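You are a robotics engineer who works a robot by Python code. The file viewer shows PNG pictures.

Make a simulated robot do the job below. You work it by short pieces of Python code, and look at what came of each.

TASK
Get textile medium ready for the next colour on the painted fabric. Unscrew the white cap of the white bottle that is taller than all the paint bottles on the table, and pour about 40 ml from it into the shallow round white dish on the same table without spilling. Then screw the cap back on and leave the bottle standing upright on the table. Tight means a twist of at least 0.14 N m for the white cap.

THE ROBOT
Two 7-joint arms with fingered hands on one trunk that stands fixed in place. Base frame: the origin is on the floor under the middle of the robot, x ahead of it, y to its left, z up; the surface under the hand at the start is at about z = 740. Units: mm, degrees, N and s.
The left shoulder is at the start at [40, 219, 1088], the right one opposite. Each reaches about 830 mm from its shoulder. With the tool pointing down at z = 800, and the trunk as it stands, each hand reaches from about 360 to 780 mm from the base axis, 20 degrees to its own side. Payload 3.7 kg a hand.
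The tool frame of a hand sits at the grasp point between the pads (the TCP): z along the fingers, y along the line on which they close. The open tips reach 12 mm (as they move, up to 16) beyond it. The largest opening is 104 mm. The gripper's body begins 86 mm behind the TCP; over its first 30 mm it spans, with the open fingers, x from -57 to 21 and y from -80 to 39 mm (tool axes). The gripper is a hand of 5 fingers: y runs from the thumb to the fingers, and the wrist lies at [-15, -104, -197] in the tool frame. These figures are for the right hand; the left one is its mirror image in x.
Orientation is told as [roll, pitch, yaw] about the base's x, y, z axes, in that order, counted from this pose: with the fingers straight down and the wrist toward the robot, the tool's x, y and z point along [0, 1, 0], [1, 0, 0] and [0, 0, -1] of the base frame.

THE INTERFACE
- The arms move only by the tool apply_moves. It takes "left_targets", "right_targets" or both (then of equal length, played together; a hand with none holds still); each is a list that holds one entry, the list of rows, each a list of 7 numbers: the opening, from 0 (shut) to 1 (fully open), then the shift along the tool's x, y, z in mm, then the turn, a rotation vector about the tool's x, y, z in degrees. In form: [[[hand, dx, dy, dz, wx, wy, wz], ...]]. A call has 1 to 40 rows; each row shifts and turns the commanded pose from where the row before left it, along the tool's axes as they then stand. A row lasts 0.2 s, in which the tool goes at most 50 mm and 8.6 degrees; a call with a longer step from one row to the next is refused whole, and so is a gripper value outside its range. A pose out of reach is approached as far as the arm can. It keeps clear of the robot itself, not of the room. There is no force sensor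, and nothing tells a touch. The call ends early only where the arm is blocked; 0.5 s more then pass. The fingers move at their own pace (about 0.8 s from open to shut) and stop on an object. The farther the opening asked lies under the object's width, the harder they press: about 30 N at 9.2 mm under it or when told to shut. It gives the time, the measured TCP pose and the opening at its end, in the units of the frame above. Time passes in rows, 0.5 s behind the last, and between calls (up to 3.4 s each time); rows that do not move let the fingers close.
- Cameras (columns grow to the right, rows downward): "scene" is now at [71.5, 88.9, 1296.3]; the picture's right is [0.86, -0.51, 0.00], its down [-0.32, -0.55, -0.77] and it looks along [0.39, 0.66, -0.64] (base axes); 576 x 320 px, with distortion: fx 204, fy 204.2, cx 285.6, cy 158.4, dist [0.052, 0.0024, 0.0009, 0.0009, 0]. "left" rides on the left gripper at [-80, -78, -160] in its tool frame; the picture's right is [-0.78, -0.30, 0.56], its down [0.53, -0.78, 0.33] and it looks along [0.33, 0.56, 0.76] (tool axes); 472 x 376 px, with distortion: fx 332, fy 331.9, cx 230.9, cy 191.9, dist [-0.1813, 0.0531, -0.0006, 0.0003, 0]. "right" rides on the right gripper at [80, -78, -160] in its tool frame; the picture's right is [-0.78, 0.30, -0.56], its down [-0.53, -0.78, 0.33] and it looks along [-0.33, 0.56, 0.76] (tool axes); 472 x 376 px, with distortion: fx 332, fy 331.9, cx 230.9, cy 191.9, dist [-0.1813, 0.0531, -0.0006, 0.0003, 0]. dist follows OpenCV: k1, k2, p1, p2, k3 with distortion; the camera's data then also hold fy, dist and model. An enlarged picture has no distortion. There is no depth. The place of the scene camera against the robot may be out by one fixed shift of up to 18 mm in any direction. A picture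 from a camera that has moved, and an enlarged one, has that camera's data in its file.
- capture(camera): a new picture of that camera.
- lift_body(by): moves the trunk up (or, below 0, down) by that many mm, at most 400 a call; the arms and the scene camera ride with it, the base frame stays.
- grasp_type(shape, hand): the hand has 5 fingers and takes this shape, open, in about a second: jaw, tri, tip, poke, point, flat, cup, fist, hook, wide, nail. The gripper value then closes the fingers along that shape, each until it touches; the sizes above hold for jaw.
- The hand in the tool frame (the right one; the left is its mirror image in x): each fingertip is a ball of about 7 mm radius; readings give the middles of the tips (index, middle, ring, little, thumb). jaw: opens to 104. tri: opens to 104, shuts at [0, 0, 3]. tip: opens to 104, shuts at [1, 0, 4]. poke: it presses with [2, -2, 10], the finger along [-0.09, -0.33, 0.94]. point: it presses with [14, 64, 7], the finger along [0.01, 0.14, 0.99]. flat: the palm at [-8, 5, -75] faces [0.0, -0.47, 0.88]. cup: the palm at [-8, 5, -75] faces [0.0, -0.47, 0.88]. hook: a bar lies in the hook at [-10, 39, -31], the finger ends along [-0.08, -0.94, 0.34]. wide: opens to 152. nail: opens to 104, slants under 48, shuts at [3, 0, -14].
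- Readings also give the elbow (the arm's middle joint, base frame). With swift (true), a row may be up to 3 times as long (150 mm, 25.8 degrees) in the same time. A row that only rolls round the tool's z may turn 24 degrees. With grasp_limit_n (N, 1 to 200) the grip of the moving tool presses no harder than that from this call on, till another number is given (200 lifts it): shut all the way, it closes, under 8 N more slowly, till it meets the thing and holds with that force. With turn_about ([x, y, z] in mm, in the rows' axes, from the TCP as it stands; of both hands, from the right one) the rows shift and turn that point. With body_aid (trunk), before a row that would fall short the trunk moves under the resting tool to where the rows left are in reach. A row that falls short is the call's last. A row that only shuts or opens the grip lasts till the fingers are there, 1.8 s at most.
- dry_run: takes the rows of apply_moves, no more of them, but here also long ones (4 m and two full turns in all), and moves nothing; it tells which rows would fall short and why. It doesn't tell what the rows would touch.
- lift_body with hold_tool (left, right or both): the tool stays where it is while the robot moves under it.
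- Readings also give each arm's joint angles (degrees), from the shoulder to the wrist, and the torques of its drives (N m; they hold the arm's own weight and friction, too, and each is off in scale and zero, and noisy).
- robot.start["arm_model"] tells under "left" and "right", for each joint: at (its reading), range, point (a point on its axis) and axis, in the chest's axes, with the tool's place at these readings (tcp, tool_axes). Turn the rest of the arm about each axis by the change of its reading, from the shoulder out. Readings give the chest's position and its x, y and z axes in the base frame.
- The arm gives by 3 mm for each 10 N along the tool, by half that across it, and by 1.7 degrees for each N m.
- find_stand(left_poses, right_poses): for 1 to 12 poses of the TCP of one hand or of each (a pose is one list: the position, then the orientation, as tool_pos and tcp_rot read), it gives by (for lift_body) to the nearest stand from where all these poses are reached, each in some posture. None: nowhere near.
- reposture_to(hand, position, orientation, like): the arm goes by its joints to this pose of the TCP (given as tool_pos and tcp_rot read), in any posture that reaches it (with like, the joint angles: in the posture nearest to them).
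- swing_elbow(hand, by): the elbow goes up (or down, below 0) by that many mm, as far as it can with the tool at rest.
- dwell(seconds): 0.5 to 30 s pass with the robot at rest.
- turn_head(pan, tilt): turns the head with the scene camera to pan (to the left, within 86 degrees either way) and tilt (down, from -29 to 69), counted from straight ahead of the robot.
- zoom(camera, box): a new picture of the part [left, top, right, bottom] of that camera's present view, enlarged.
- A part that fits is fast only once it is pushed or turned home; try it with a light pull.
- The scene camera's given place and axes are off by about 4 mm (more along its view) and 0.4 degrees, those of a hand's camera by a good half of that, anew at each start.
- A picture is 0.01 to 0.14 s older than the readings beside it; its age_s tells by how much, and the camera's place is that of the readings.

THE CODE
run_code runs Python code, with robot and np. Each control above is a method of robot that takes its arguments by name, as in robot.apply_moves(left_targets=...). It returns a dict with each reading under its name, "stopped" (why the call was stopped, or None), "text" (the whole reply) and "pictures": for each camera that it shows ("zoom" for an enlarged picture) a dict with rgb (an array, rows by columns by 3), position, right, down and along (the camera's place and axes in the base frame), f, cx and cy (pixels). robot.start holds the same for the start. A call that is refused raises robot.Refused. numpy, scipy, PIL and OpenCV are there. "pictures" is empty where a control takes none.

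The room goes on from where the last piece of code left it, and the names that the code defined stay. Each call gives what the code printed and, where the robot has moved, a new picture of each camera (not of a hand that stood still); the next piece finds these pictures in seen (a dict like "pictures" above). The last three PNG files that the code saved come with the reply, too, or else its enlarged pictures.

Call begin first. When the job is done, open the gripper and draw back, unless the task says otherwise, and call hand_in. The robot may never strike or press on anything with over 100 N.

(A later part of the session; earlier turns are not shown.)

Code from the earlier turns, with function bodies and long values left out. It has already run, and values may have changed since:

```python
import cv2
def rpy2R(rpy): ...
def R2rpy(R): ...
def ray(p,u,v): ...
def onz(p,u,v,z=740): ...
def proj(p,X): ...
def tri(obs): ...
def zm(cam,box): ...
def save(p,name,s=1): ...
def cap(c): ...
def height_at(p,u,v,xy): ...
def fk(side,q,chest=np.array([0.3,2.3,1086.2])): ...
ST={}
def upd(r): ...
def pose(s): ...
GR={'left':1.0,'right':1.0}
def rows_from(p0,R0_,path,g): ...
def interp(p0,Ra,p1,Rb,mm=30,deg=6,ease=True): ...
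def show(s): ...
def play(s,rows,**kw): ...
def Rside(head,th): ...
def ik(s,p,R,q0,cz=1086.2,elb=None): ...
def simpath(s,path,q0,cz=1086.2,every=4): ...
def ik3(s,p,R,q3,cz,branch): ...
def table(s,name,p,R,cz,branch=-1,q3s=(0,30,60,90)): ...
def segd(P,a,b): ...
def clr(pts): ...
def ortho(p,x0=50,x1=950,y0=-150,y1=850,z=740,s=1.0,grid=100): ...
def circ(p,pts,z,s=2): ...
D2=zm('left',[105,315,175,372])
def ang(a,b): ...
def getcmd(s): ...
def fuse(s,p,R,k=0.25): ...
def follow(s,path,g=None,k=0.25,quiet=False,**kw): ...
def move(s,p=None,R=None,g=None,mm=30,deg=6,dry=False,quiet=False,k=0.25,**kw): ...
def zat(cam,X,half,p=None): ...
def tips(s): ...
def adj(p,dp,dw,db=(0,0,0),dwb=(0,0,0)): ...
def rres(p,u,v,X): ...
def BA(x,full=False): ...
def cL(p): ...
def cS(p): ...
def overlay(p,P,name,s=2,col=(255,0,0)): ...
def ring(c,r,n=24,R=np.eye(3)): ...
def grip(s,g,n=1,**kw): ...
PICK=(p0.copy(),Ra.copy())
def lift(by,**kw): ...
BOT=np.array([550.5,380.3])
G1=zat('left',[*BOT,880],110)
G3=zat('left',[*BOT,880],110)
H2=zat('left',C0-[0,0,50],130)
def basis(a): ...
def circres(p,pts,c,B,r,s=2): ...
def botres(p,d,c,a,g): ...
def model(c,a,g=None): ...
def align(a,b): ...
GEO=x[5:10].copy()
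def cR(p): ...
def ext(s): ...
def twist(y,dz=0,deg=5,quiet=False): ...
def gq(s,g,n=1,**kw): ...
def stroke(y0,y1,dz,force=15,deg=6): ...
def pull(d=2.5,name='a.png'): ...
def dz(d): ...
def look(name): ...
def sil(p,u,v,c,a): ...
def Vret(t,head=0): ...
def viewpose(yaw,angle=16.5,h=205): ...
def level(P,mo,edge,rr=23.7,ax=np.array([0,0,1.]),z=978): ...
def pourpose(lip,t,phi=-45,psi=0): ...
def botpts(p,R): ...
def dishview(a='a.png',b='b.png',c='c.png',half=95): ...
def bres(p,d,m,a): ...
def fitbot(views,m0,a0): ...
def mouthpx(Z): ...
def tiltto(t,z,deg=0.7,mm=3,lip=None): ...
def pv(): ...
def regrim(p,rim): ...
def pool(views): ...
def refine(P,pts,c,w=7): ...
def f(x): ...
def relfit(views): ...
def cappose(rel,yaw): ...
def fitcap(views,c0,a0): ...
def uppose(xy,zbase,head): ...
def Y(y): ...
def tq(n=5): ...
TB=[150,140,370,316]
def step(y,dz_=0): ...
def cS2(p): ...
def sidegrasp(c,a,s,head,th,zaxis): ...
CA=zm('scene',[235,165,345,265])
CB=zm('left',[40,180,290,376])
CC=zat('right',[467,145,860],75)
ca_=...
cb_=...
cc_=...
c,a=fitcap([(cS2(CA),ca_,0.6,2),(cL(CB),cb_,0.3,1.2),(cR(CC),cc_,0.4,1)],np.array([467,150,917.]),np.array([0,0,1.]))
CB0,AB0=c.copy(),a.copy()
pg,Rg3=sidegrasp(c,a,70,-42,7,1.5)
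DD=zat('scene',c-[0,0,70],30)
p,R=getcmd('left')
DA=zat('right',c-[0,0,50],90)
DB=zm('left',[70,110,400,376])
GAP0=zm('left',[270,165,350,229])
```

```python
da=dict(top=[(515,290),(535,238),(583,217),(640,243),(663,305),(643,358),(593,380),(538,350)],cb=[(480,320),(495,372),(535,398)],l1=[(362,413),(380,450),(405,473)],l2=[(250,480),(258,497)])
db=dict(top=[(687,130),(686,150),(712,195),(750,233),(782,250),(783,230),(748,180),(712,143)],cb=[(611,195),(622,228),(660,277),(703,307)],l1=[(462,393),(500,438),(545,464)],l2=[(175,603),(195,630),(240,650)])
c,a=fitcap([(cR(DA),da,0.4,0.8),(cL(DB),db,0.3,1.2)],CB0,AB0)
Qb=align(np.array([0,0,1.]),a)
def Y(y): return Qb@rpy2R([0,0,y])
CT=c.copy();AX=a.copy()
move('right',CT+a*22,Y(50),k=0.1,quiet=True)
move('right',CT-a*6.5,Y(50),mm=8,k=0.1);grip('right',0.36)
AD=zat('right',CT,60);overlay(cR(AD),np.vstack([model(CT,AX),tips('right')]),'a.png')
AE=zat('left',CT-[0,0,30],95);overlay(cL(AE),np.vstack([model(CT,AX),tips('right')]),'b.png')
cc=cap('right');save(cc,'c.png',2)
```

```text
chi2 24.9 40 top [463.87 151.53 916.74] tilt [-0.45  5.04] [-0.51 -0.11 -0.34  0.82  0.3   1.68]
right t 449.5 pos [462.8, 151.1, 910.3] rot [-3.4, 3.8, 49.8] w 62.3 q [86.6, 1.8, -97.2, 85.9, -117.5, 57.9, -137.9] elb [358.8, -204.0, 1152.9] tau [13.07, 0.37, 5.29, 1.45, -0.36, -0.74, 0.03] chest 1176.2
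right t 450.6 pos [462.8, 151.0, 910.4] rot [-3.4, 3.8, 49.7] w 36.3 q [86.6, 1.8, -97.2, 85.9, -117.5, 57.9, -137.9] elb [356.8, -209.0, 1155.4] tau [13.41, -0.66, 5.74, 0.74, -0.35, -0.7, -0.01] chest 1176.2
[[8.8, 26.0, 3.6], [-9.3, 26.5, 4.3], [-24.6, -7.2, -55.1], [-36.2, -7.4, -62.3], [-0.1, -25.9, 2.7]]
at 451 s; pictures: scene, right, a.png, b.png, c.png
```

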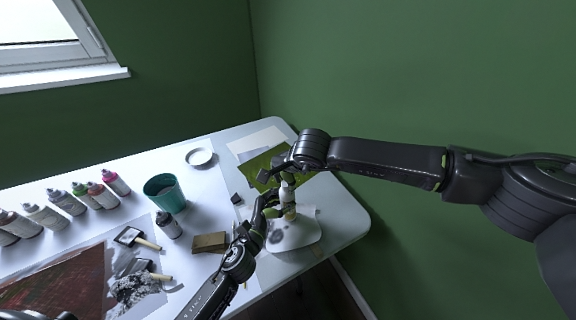

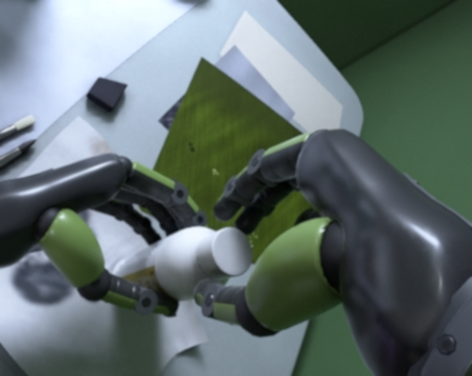

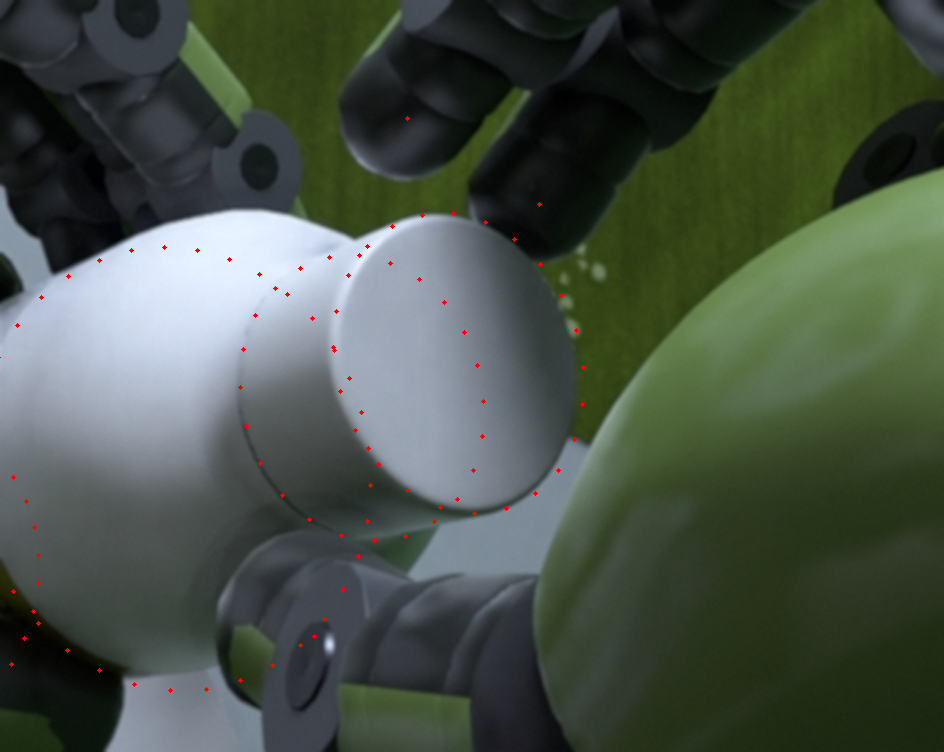

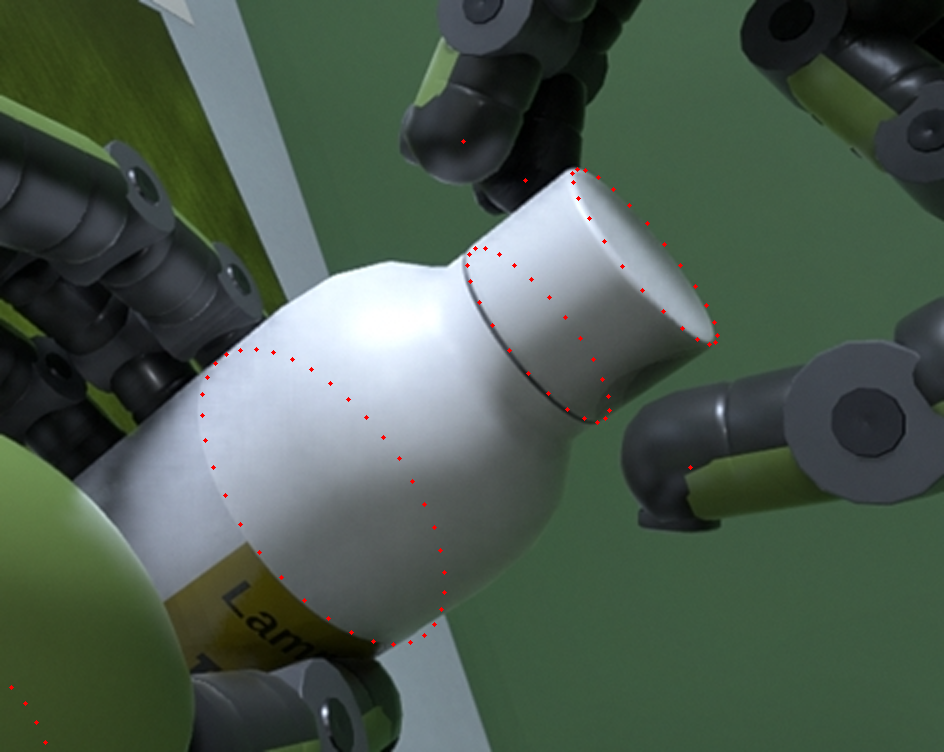

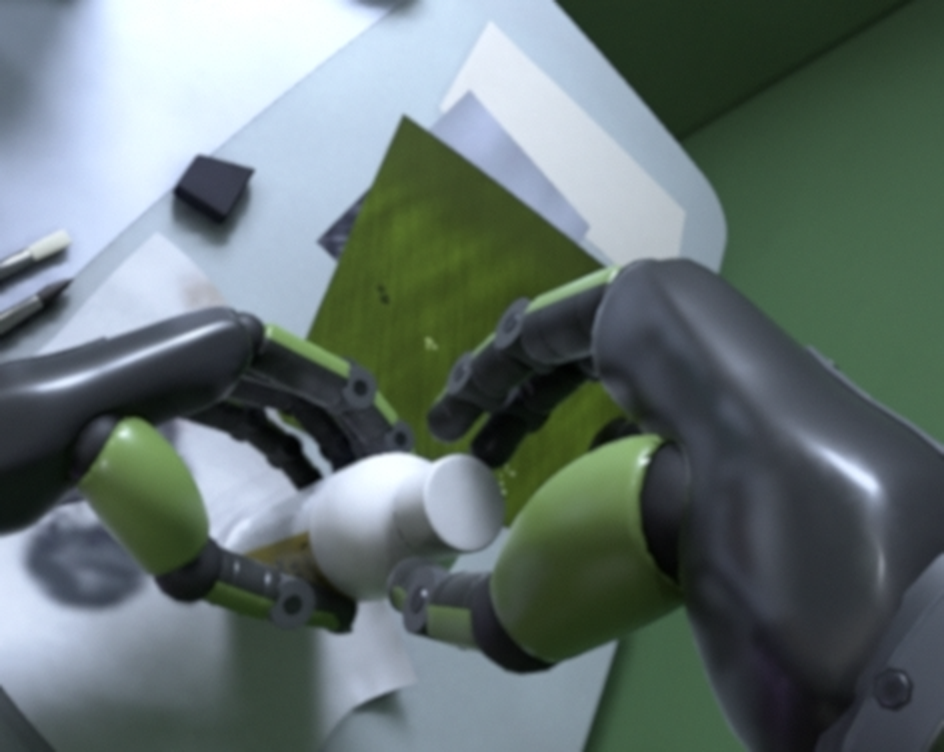

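```python
def rd(tag):
    print(tag,'R',np.array(ST['right_joint torques'][4:]),'L',np.array(ST['left_joint torques'][4:]),'yaw',ST['right_tcp_rot'][2],ST['left_tcp_rot'][2],'w',ST['right_grip_width'],ST['left_grip_width'],ST['right_fingertips'][0][:2],ST['right_fingertips'][1][:2],ST['right_fingertips'][4][:2],'t',ST['time']);return ST['right_joint torques'][6]
base=[]
for i in range(4): upd(robot.dwell(seconds=0.5));base.append(rd('open'))
gq('right',0.0,1,grasp_limit_n=6);gq('right',0.0,1,grasp_limit_n=22);rd('closed')
ims=[zm('left',TB)['rgb']];w0=ST['left_grip_width'];vals=[]
for y in(40,30,22,14):
    twist(y,-0.1,5,True);v=rd(y);vals.append(v)
    if ST['left_grip_width']<w0-2.5 or v-np.mean(base)>0.3: break
ims.append(zm('left',TB)['rgb'])
upd(robot.dwell(seconds=0.5));rd('hold')
gq('right',0.42);rd('released')
for i in range(3): upd(robot.dwell(seconds=0.5));rd('open')
ims.append(zm('left',TB)['rgb']);save(np.hstack(ims),'a.png')
GAP1=zm('left',[270,165,350,229]);save(GAP1,'b.png',2)
```

```text
open R [-0.3 -0.7  0. ] L [-0.25  0.6   0.  ] yaw 49.8 48.2 w 36.2 35.7 [8.8, 26.0] [-8.7, 25.8] [-0.1, -25.9] t 451.1
open R [-0.36 -0.68  0.03] L [-0.27  0.61 -0.07] yaw 49.8 48.2 w 36.4 35.7 [8.8, 26.0] [-8.7, 25.8] [-0.1, -25.9] t 451.6
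open R [-0.33 -0.69  0.01] L [-0.22  0.65 -0.06] yaw 49.8 48.2 w 36.4 35.7 [8.8, 26.0] [-8.7, 25.8] [-0.1, -25.9] t 452.1
open R [-0.34 -0.69  0.01] L [-0.23  0.65 -0.08] yaw 49.8 48.2 w 36.4 35.7 [8.8, 26.0] [-8.7, 25.8] [-0.1, -25.9] t 452.6
closed R [-0.47 -0.64 -0.03] L [-0.26  0.55 -0.07] yaw 49.8 48.1 w 20.8 35.7 [9.3, 16.4] [-9.2, 17.9] [0.1, -19.1] t 454.9
40 R [-0.63 -0.38  0.09] L [-0.15  0.46 -0.13] yaw 39.9 48.1 w 20.4 35.2 [9.7, 14.8] [-8.2, 18.4] [-2.2, -17.8] t 455.8
30 R [-0.52  0.46  0.08] L [-0.14  0.01 -0.03] yaw 30.2 47.7 w 19.1 35.3 [9.5, 14.2] [-8.2, 18.4] [-4.0, -18.0] t 457.4
22 R [-0.6   0.74  0.14] L [-0.16  0.06  0.04] yaw 22.5 47.7 w 18.6 35.4 [9.1, 13.0] [-8.2, 18.4] [-4.0, -18.0] t 458.4
14 R [-0.03  1.55 -0.08] L [-0.13 -0.99  0.15] yaw 14.0 47.7 w 11.8 33.9 [8.1, 9.3] [-9.1, 8.7] [12.8, 2.5] t 459.4
hold R [ 0.28  1.34 -0.11] L [ 0.01 -0.88  0.18] yaw 13.9 47.7 w 5.0 34.2 [7.7, 9.5] [-7.8, 4.7] [11.2, 4.1] t 460.8
released R [-0.52 -0.11  0.01] L [-0.23  0.89 -0.01] yaw 14.0 48.1 w 45.1 33.5 [9.7, 29.6] [-8.9, 29.5] [0.3, -29.9] t 462.4
open R [-0.54 -0.11  0.02] L [-0.22  0.76  0.  ] yaw 14.0 48.1 w 44.4 33.6 [9.7, 29.6] [-8.9, 29.5] [0.3, -29.9] t 463.0
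open R [-0.54 -0.08  0.01] L [-0.19  0.7  -0.06] yaw 14.0 48.1 w 44.4 33.4 [9.7, 29.6] [-8.9, 29.5] [0.3, -29.9] t 463.6
open R [-0.54 -0.1   0.03] L [-0.28  0.75 -0.03] yaw 14.0 48.1 w 44.4 33.4 [9.7, 29.6] [-8.9, 29.5] [0.3, -29.9] t 464.1
at 464 s; pictures: scene, right, a.png, b.png
```

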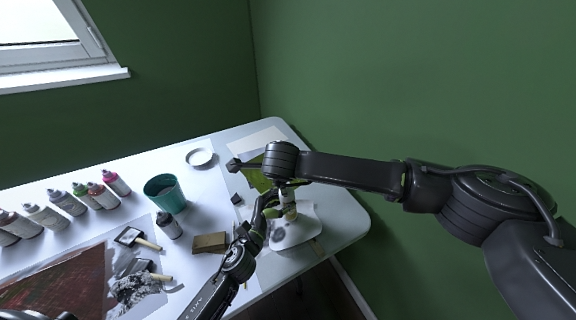

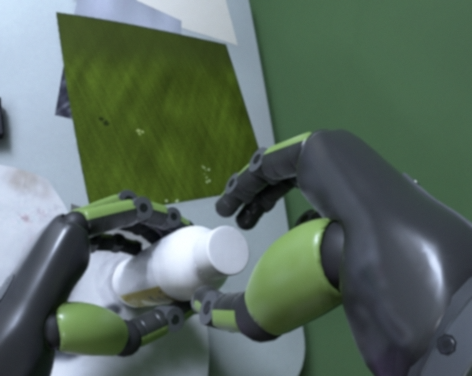

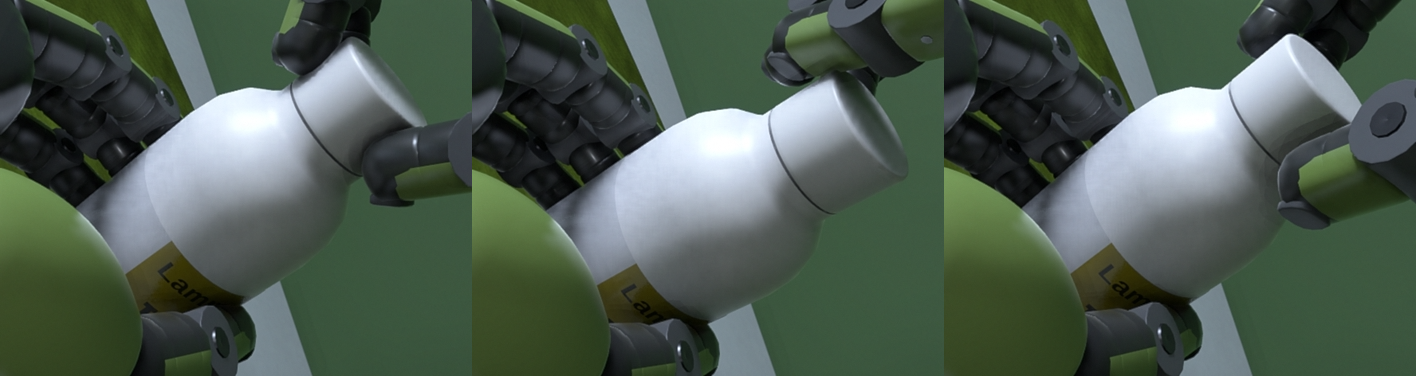

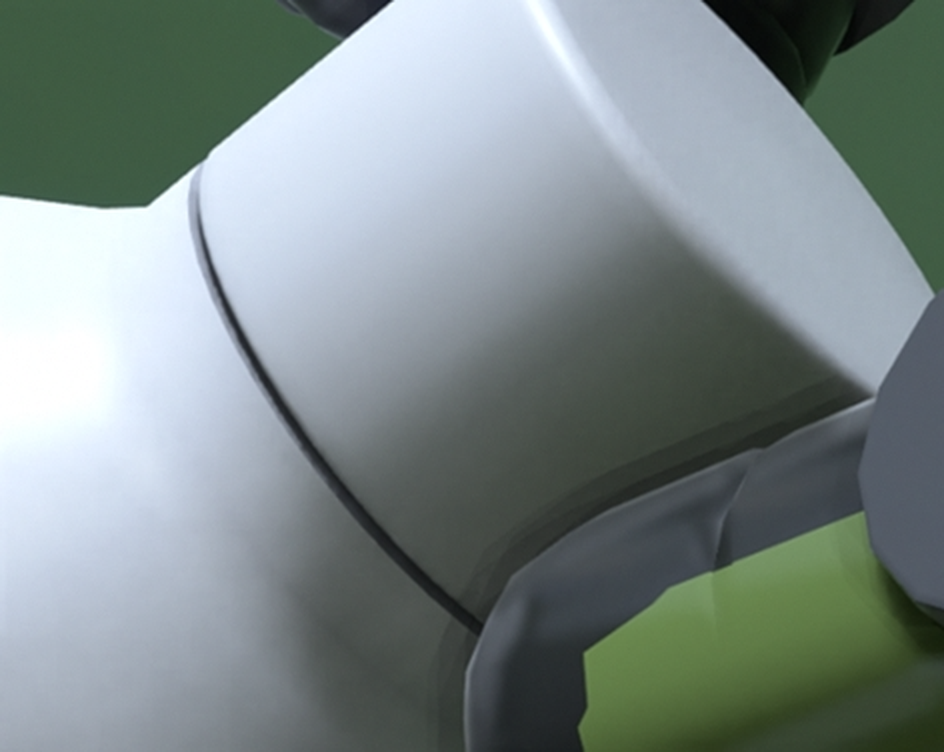

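```python
def wrench(q,dtau,side='right'):
    p,R,pts,ax=fk(side,q);P=p+R[:,2]*4
    J=np.array([np.r_[R.T@np.cross(ax[i],(P-pts[i])/1000),R.T@ax[i]] for i in(4,5,6)])
    S=np.diag([4,4,3,0.04,0.04,0.5])**2;N=np.diag([0.05,0.06,0.035])**2
    K=S@J.T@np.linalg.inv(J@S@J.T+N);w=K@np.array(dtau);C=S-K@J@S
    return w,np.sqrt(C[5,5])
def qat(p,R): return ik('right',p,R,ST['right_joint angles'],1176)[0]
for y,d in((40,(-0.23,0.16,0.07)),(30,(-0.06,0.84,0.06)),(22,(-0.10,0.98,0.12))):
    print('last',y,wrench(qat(CT-AX*6.5,Y(y)),d))
for y,m_,b_ in((45,(-0.54,-1.12,0.03),(-0.33,-0.88)),(35,(-0.64,-0.70,0.05),(-0.42,-0.70)),(25,(-0.82,-0.45,0.09),(-0.48,-0.52)),(18,(-0.87,-0.3,0.12),(-0.51,-0.37)),(11,(-0.84,-0.17,0.16),(-0.53,-0.22)),(4,(-0.89,0.2,0.16),(-0.55,-0.08)),(-3,(-0.79,0.46,0.21),(-0.55,0.05)),(-3,(-0.65,0.65,0.18),(-0.55,0.05))):
    print('first',y,wrench(qat(np.array([478,153,973.]),rpy2R([0,0,y])),np.array(m_)-np.r_[b_,0.01]))
for y,m_,b_ in((-12,(-0.44,0.41,-0.01),(-0.55,0.17)),(3,(-0.45,0.04,-0.14),(-0.55,-0.06)),(55,(-0.3,-0.91,-0.05),(-0.23,-1.0))):
    print('unscrew',y,wrench(qat(np.array([481,148,975.]),rpy2R([0,0,y])),np.array(m_)-np.r_[b_,0.01]))
def crop(P,c,a,half=7,n=200):
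    o=P['position']-c;d=o-a*(o@a);d/=np.linalg.norm(d);t=np.cross(a,d);el=np.degrees(np.arcsin((o@a)/np.linalg.norm(o)))
    ph=np.linspace(-1.1,1.1,240);s=np.linspace(half,-half,n)
    X=c+14.25*(np.cos(ph)[None,:,None]*d+np.sin(ph)[None,:,None]*t)+s[:,None,None]*a
    uv=proj(P,X.reshape(-1,3)).reshape(n,240,2).astype(np.float32);return cv2.remap(np.ascontiguousarray(P['rgb']),uv[...,0],uv[...,1],cv2.INTER_CUBIC),el
o=[]
for nm,P,c_,a_ in(('G1',G1,np.r_[550.5,383,899.5],[0,0,1.]),('G3',G3,np.r_[550.5,383,899.5],[0,0,1.]),('H2',H2,np.r_[480,146,963],[0,0,1.]),('D2',D2,np.r_[518,733,895],[0,0,1.]),('AE',AE,CT-17.3*AX,AX),('GAP0',GAP0,CT-17.3*AX,AX),('GAP1',GAP1,CT-17.3*AX,AX)):
    im,el=crop(cL(P),c_,np.array(a_),5);o.append(im);print(nm,round(el),round(P['f']/np.linalg.norm(P['position']-c_),1))
save(np.vstack([np.hstack(o[:4]),np.hstack(o[4:]+[o[-1]*0])]),'a.png',1.3)
```

```text
last 40 (array([-0.98,  0.52, -0.11, -0.  , -0.  ,  0.12]), np.float64(0.04629153654743744))
last 30 (array([-2.88, -1.28,  0.5 ,  0.  , -0.  ,  0.24]), np.float64(0.04576288774441698))
last 22 (array([-3.43, -0.8 ,  0.38,  0.  , -0.  ,  0.33]), np.float64(0.04554144785644273))
first 45 (array([-0.06,  1.45, -0.42, -0.  , -0.  ,  0.  ]), np.float64(0.046741931908162546))
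first 35 (array([-0.47,  0.86, -0.23, -0.  , -0.  ,  0.06]), np.float64(0.046085265734733386))
first 25 (array([-0.65,  1.32, -0.36, -0.  ,  0.  ,  0.11]), np.float64(0.04567435627076274))
first 18 (array([-0.44,  1.47, -0.41, -0.  ,  0.  ,  0.13]), np.float64(0.04553498168868705))
first 11 (array([-0.04,  1.31, -0.38, -0.  ,  0.  ,  0.16]), np.float64(0.045500631380621555))
first 4 (array([-0.82,  1.34, -0.36, -0.  ,  0.  ,  0.2 ]), np.float64(0.04555502898994008))
first -3 (array([-1.05,  0.98, -0.24, -0.  ,  0.  ,  0.28]), np.float64(0.04568364592437758))
first -3 (array([-1.87,  0.39, -0.04, -0.  ,  0.  ,  0.29]), np.float64(0.04568364592437758))
unscrew -12 (array([-1.03, -0.34,  0.14,  0.  , -0.  ,  0.03]), np.float64(0.045931422398956194))
unscrew 3 (array([-0.79, -0.45,  0.16,  0.  , -0.  , -0.14]), np.float64(0.04556738180448186))
unscrew 55 (array([-0.5 , -0.25,  0.09,  0.  , -0.  , -0.05]), np.float64(0.04749683926996328))
G1 18 3.1
G3 19 3.1
H2 20 2.7
D2 42 5.2
AE 17 3.6
GAP0 17 11.0
GAP1 17 10.9
at 464 s; pictures: a.png
```

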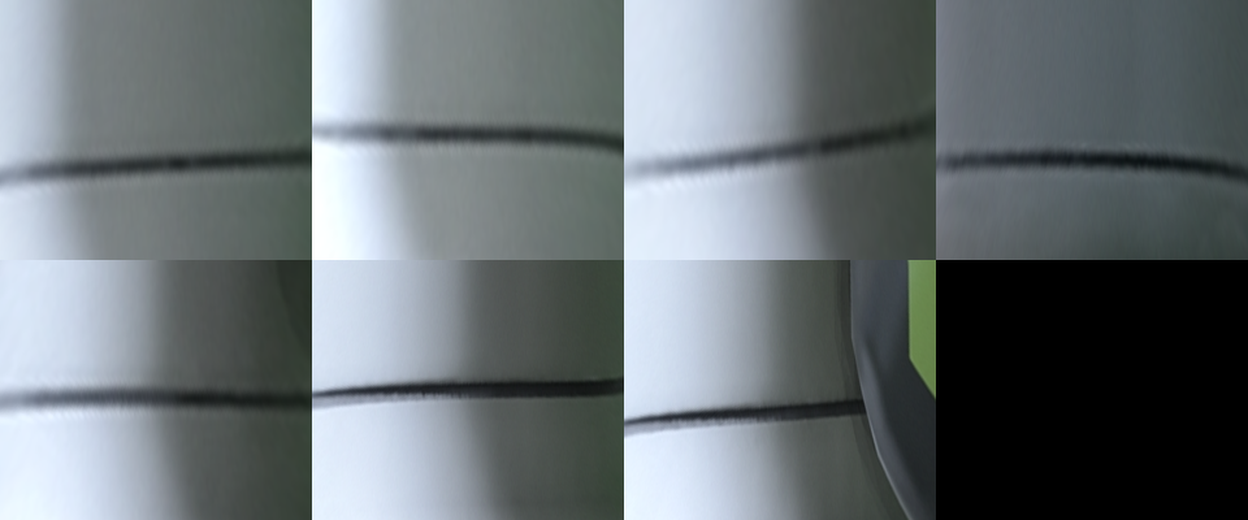

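```python
import inspect
show('left'); show('right')
print(GR, CT, AX, BOT, PICK)
```

```text
left t 464.1 pos [465.7, 144.2, 847.7] rot [-84.7, 2.9, 48.1] w 33.4 q [-17.6, 10.4, -12.2, 109.9, -50.6, -11.8, 146.0] elb [-36.7, 272.8, 873.4] tau [3.83, 1.66, 0.88, 10.43, -0.28, 0.75, -0.03] chest 1177.6
right t 464.1 pos [463.9, 149.8, 910.4] rot [-5.2, 0.7, 14.0] w 44.4 q [81.2, -6.0, -93.3, 84.8, -135.1, 83.9, -101.4] elb [348.3, -167.0, 1130.0] tau [12.67, -1.37, 5.08, 1.62, -0.54, -0.1, 0.03] chest 1177.6
{'left': 0.0, 'right': 0.42} [463.87 151.53 916.74] [-0.01  0.09  1.  ] [550.5 380.3] (array([523.17, 726.69, 910.83]), array([[-0.57,  0.82, -0.  ],
       [ 0.82,  0.57,  0.  ],
       [ 0.  ,  0.  , -1.  ]]))
at 464 s; pictures: none, as the robot has not moved
```

```python
gq('right',0.6,2)
p,R=getcmd('right')
move('right',p-R[:,2]*50,R,mm=12)
move('right',[480,135,1060],R,mm=25)
show('left')
save(cap('scene'),'a.png',2)
```

```text
right t 466.8 pos [462.7, 154.7, 958.6] rot [-5.2, 0.7, 14.0] w 60.9 q [86.1, -6.7, -89.4, 85.2, -130.4, 87.4, -103.3] elb [350.3, -159.4, 1156.2] tau [12.95, -1.34, 5.1, 1.05, -0.51, -0.06, -0.02] chest 1177.6
right t 468.6 pos [479.7, 134.7, 1058.9] rot [-5.2, 0.7, 14.0] w 60.9 q [99.9, -3.5, -85.6, 83.9, -116.6, 88.4, -108.5] elb [347.0, -182.1, 1232.4] tau [13.02, 2.53, 5.09, -0.23, -0.54, -0.21, 0.05] chest 1176.7
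left t 468.6 pos [465.5, 145.2, 847.1] rot [-84.7, 2.9, 48.1] w 33.4 q [-17.3, 11.5, -13.1, 110.2, -51.9, -12.9, 148.2] elb [-30.1, 279.3, 872.3] tau [2.95, 2.22, 1.01, 8.95, -0.24, 0.25, -0.2] chest 1176.7
at 469 s; pictures: scene, right, a.png
```

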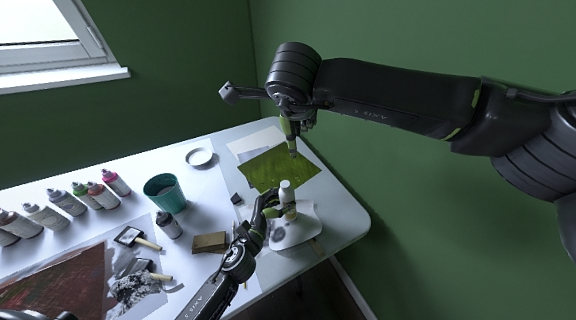

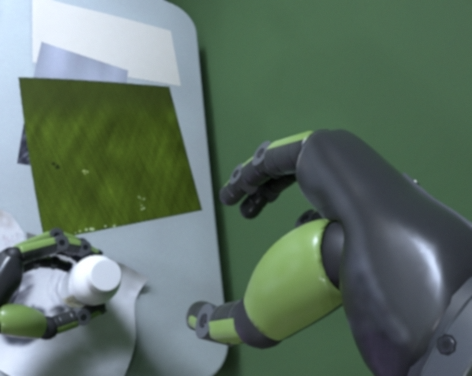

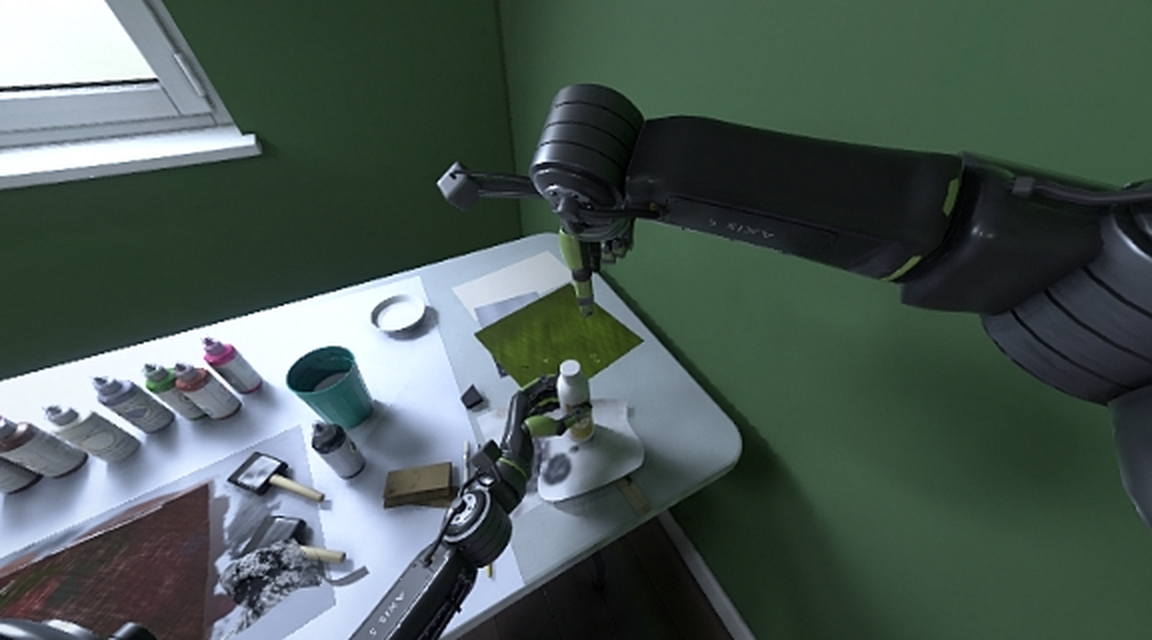

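```python
pl=cap('left'); save(pl,'l.png',2)
ps=zat('scene',[465,150,810],45); save(ps,'s.png',1.5)
pr=zat('right',[465,150,850],110); save(pr,'r.png',1.5)
print(ST['left_fingertips']); print(tips('left'))
p,R=pose('left'); print(R.T@(CT-p), R.T@AX)
```

```text
[[-6.1, 26.3, 3.8], [11.6, 26.7, 3.9], [27.2, 27.1, 1.8], [41.8, 20.9, -13.2], [0.4, -27.9, 2.4]]
[[486.47 162.06 851.48]
 [485.   162.72 833.85]
 [482.12 164.8  818.51]
 [465.42 170.57 805.69]
 [448.62 122.87 847.89]]
[-68.93   0.09 -11.86] [-0.99  0.01 -0.16]
at 469 s; pictures: l.png, s.png, r.png
```

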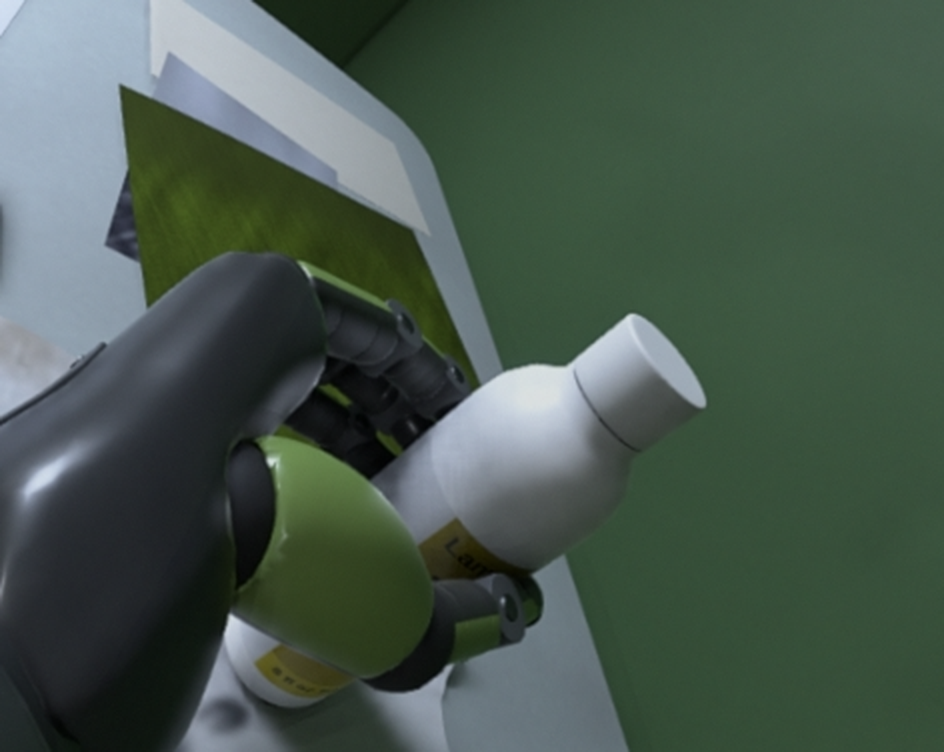

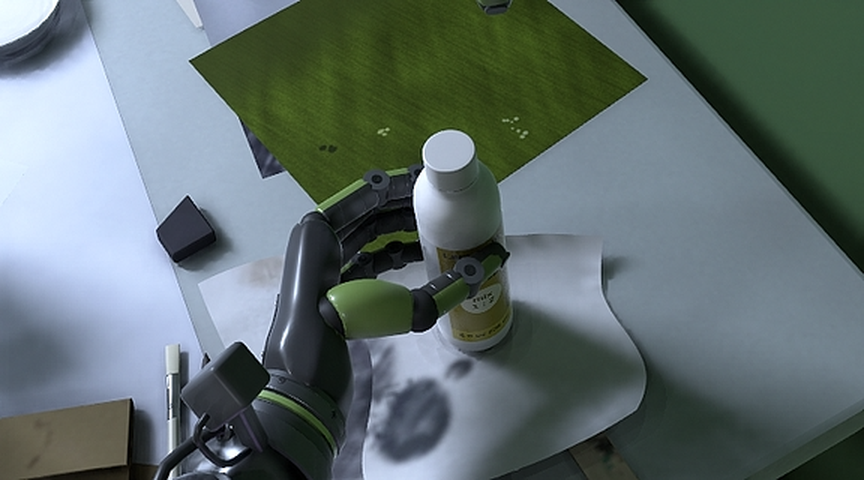

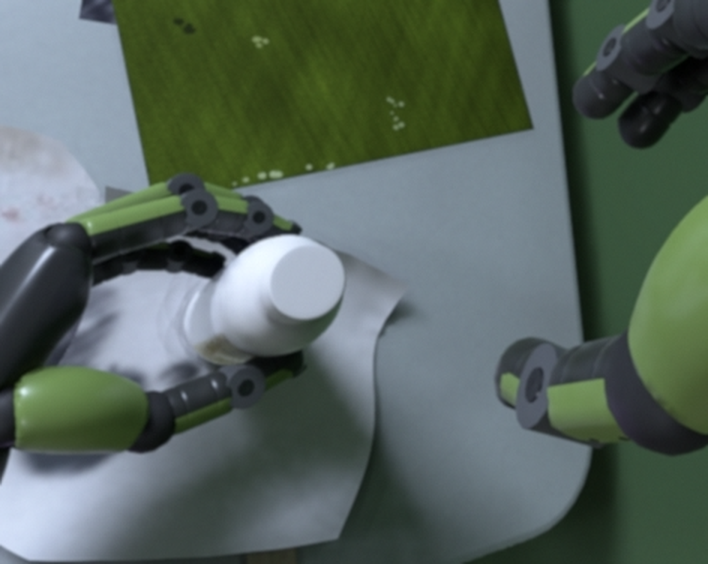

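```python
p,R=getcmd('left')
C_T=R.T@(CT-p); A_T=R.T@AX; M_T=C_T-3*A_T
move('left',p+[0,0,15],R,mm=4)
move('left',p+[0,0,60],R,mm=9)
ps=zat('scene',[465,150,810],45); save(ps,'s.png',1.5)
pl=cap('left'); save(pl,'l.png',2)
pr=cap('right'); save(pr,'r.png',2)
```

```text
left t 470.3 pos [466.4, 144.8, 861.8] rot [-84.7, 2.9, 48.1] w 33.4 q [-16.6, 14.3, -15.1, 113.1, -48.7, -16.9, 146.8] elb [-31.7, 289.7, 878.0] tau [4.94, 2.17, 1.41, 11.71, -0.35, 0.78, -0.06] chest 1176.7
left t 472.0 pos [467.7, 144.5, 907.0] rot [-84.6, 2.9, 48.1] w 33.4 q [-13.8, 20.8, -19.0, 121.4, -39.1, -27.4, 141.8] elb [-12.0, 326.5, 884.3] tau [5.23, 3.41, 2.11, 11.14, -0.55, 0.97, -0.03] chest 1176.7
at 472 s; pictures: scene, left, s.png, l.png, r.png
```

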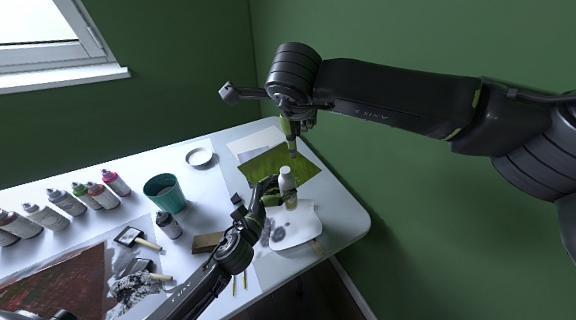

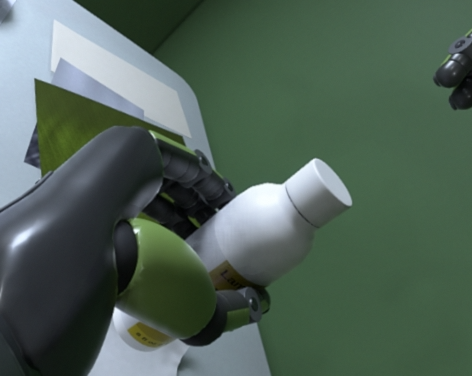

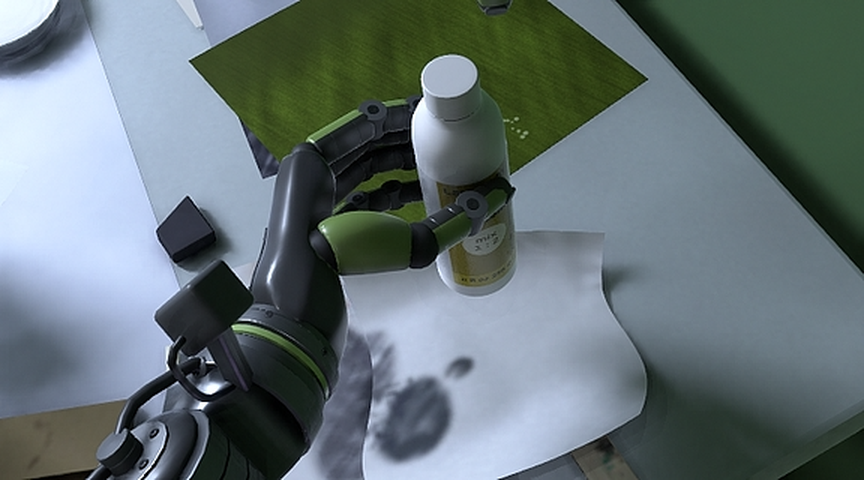

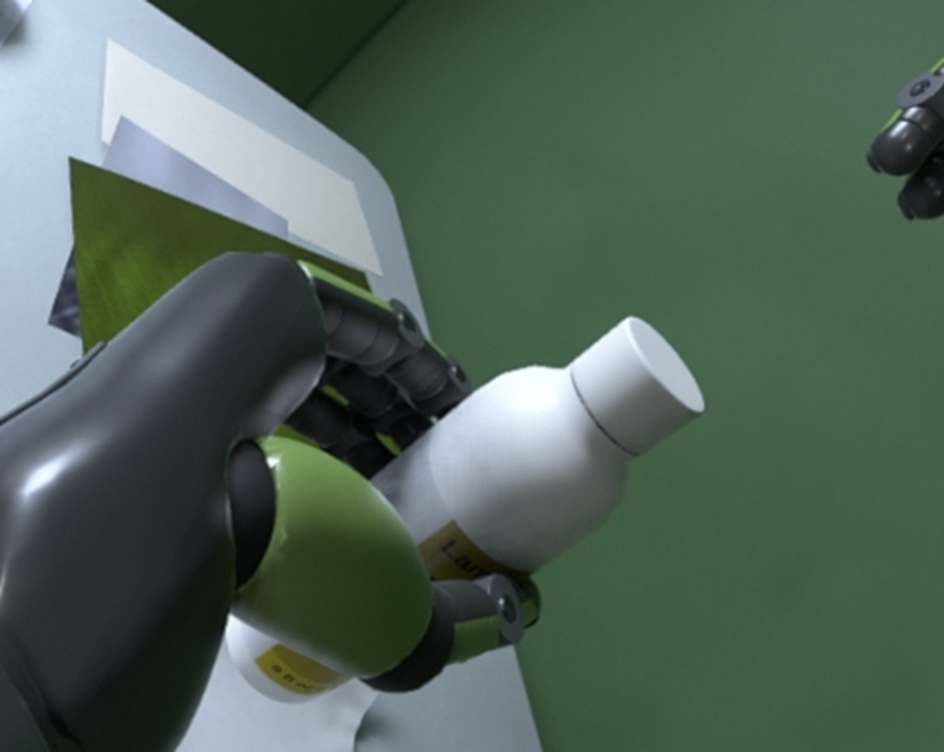

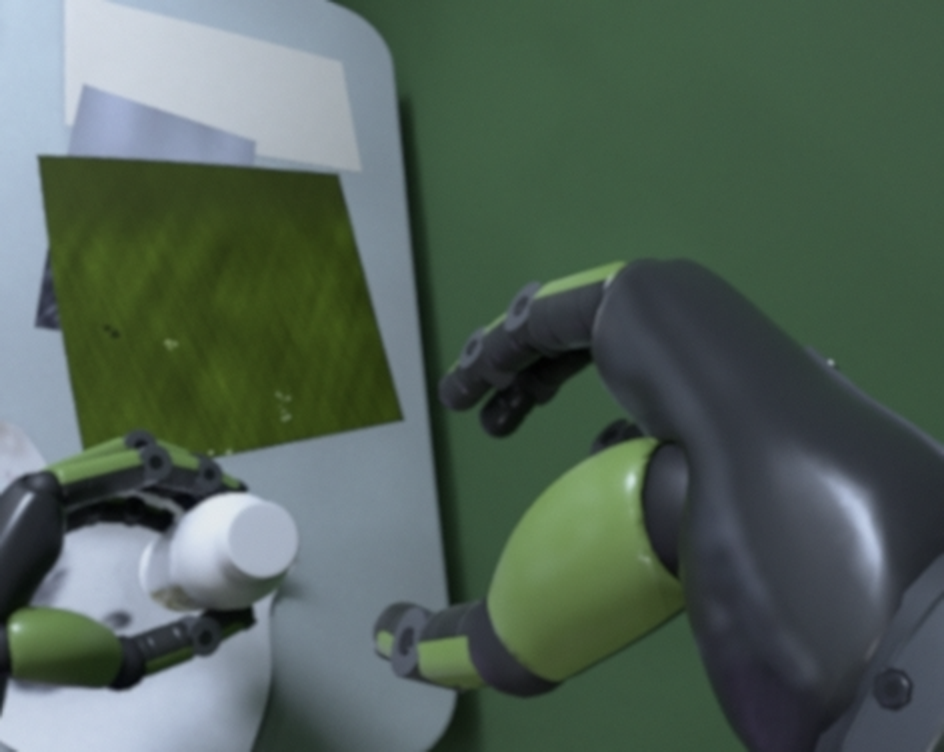

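```python
print(GEO)
p,R=pose('left'); pc,Rc=getcmd('left')
c=pc+Rc@C_T; a=Rc@A_T
B=basis(a)
M=np.vstack([model(c,a),ring(c-a*175,23,36,B)])
overlay(cL(pl),M,'l.png',2); overlay(cR(pr),M,'r.png',2); overlay(cS(ps),M,'s.png',1.5)
print(c,a)
```

```text
[ 14.24  25.14  17.36  57.67 159.59]
[464.32 151.1  976.84] [-0.01  0.09  1.  ]
at 472 s; pictures: l.png, r.png, s.png
```

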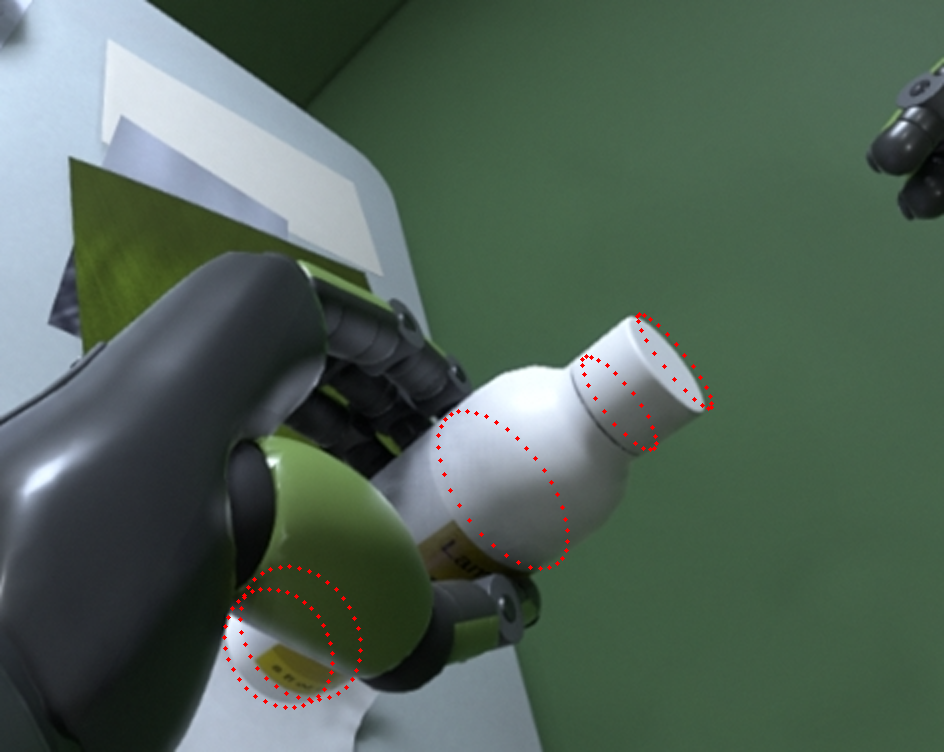

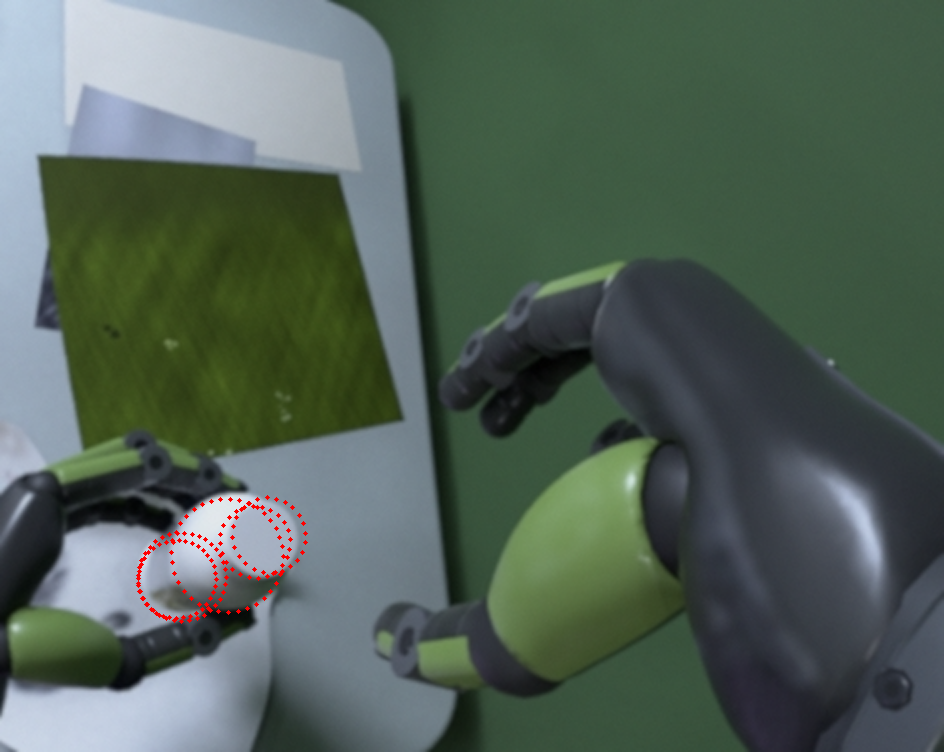

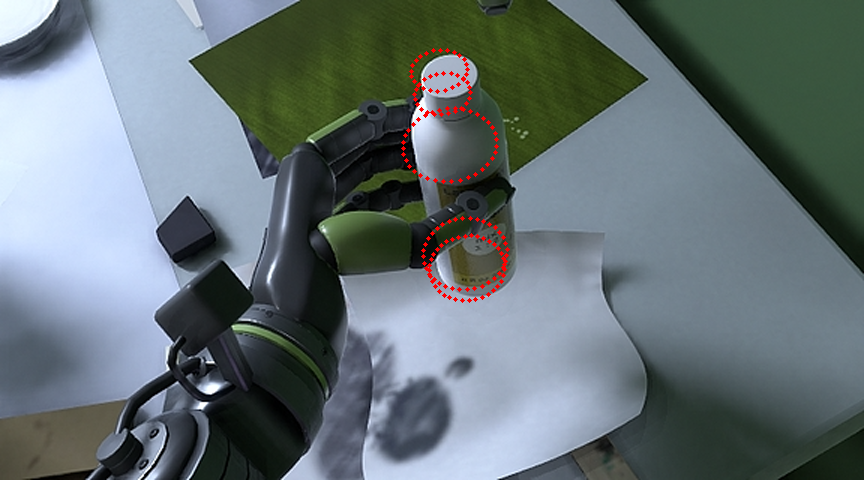

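```python
ps=cS2(zat('scene',[465,150,900],26)) if False else zat('scene',[465,150,900],28)
save(ps,'s.png',2)
pr=zat('right',[465,150,900],60); save(pr,'r.png',2)
pl=cap('left'); save(pl,'l.png',2)
```

```text
at 472 s; pictures: s.png, r.png, l.png
```

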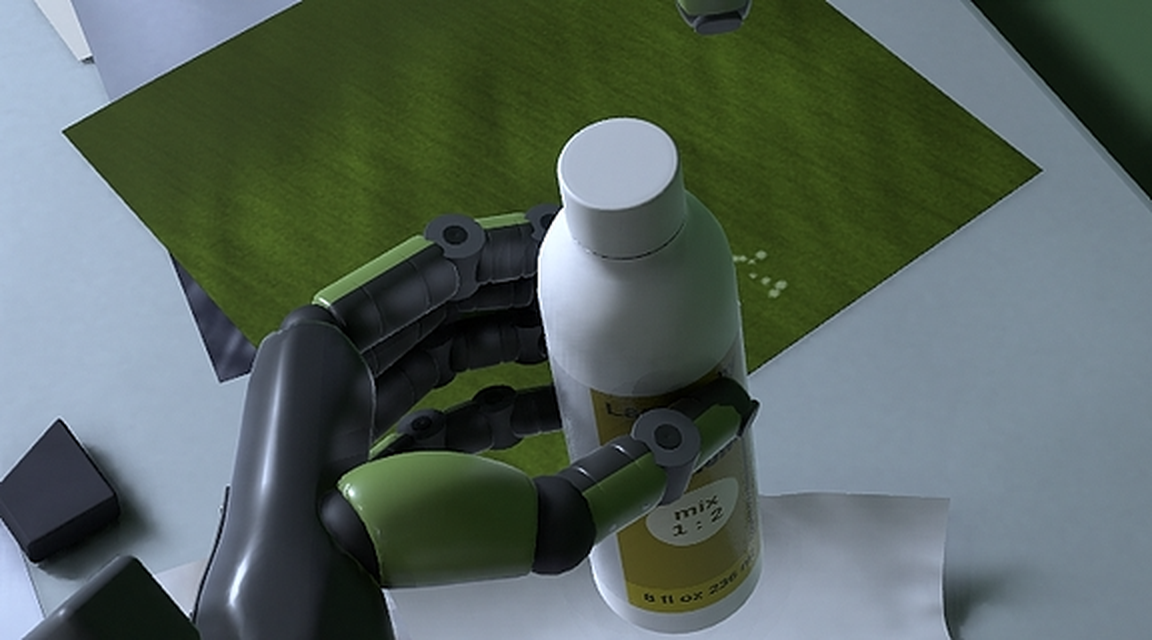

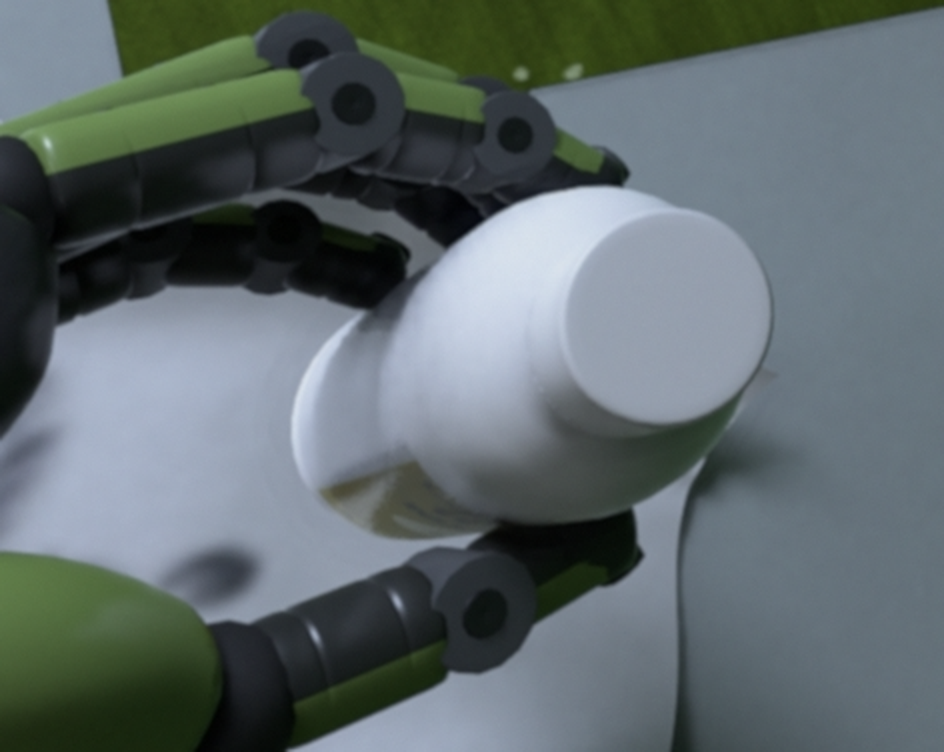

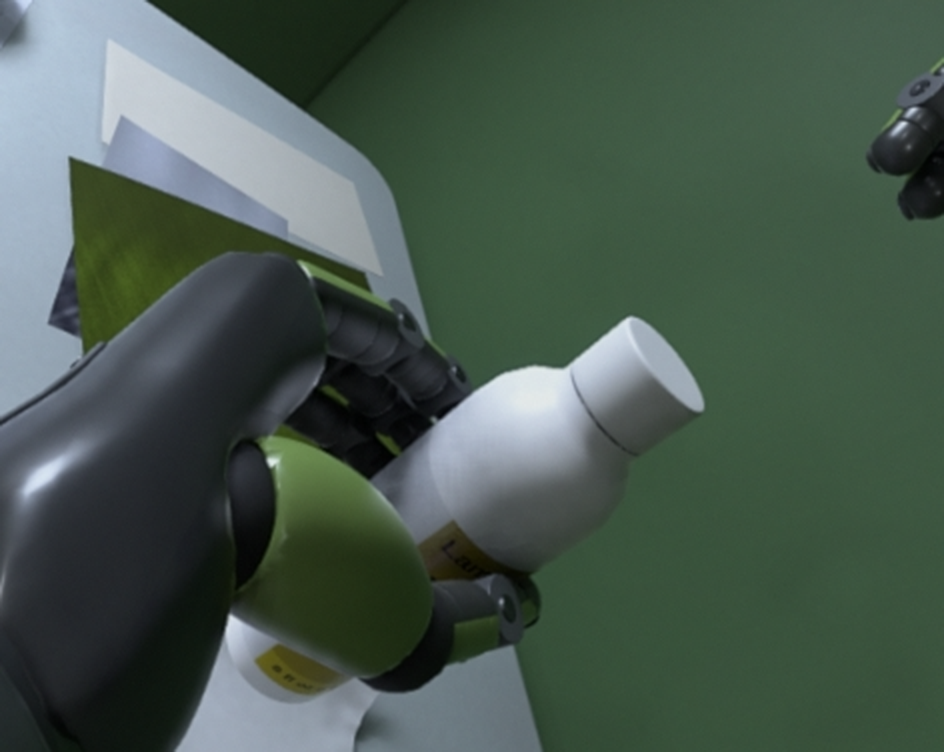

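```python
vs=[(cS2(ps),dict(top=[(558,170),(570,138),(620,118),(660,126),(678,160),(665,192),(615,210),(575,198)],cb=[(575,240),(600,256),(630,260),(660,250),(682,226)],l1=[(591,389),(620,396),(660,396),(700,382)],l2=[(629,605),(660,612),(700,609),(740,587)]),0.4,3),
(cR(pr),dict(top=[(563,320),(590,248),(675,208),(750,242),(773,310),(745,385),(660,426),(592,392)],l1=[(381,390),(392,425),(416,462),(450,497)],l2=[(321,491),(345,516),(380,535)]),0.5,2),
(cL(pl),dict(top=[(632,318),(660,334),(690,372),(703,402),(697,413),(670,394),(640,356),(629,328)],cb=[(571,370),(578,394),(598,425),(620,447),(636,456)],l1=[(431,460),(438,492),(454,519),(480,547),(505,565)],l2=[(255,661),(275,682),(305,694)]),0.4,1.5)]
c,a=fitcap(vs,c,a)
pc,Rc=getcmd('left'); print(pc,pose('left')[0])
C_T=Rc.T@(c-pc); A_T=Rc.T@a; M_T=C_T-3*A_T; print(C_T,A_T)
for h in [-40,-30,-20,-10,-5]:
    p,R=uppose(BOT,740,h); print(h,p,R2rpy(R), 'wrist', p+R@np.array([15,-104,-197]))
```

```text
chi2 26.1 66 top [460.66 151.46 975.89] tilt [-2.97  4.97] [-0.48  0.61  3.07 -0.78  0.66 -1.3   0.74 -0.11  0.38]
[466.34 145.89 906.69] [467.7 144.5 907. ]
[-68.07  -3.09 -14.5 ] [-0.98 -0.02 -0.19]
-40 [552.55 380.84 847.37] [-78.99   1.12  50.22] wrist [335.5  426.85 872.28]
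-30 [552.43 381.19 847.37] [-78.99   1.12  60.22] wrist [330.68 388.81 872.28]
-20 [552.24 381.51 847.37] [-78.99   1.12  70.22] wrist [332.54 350.51 872.28]
-10 [552.01 381.8  847.37] [-78.99   1.12  80.22] wrist [341.03 313.11 872.28]
-5 [551.87 381.92 847.37] [-78.99   1.12  85.22] wrist [347.68 295.11 872.28]
at 472 s; pictures: none, as the robot has not moved
```

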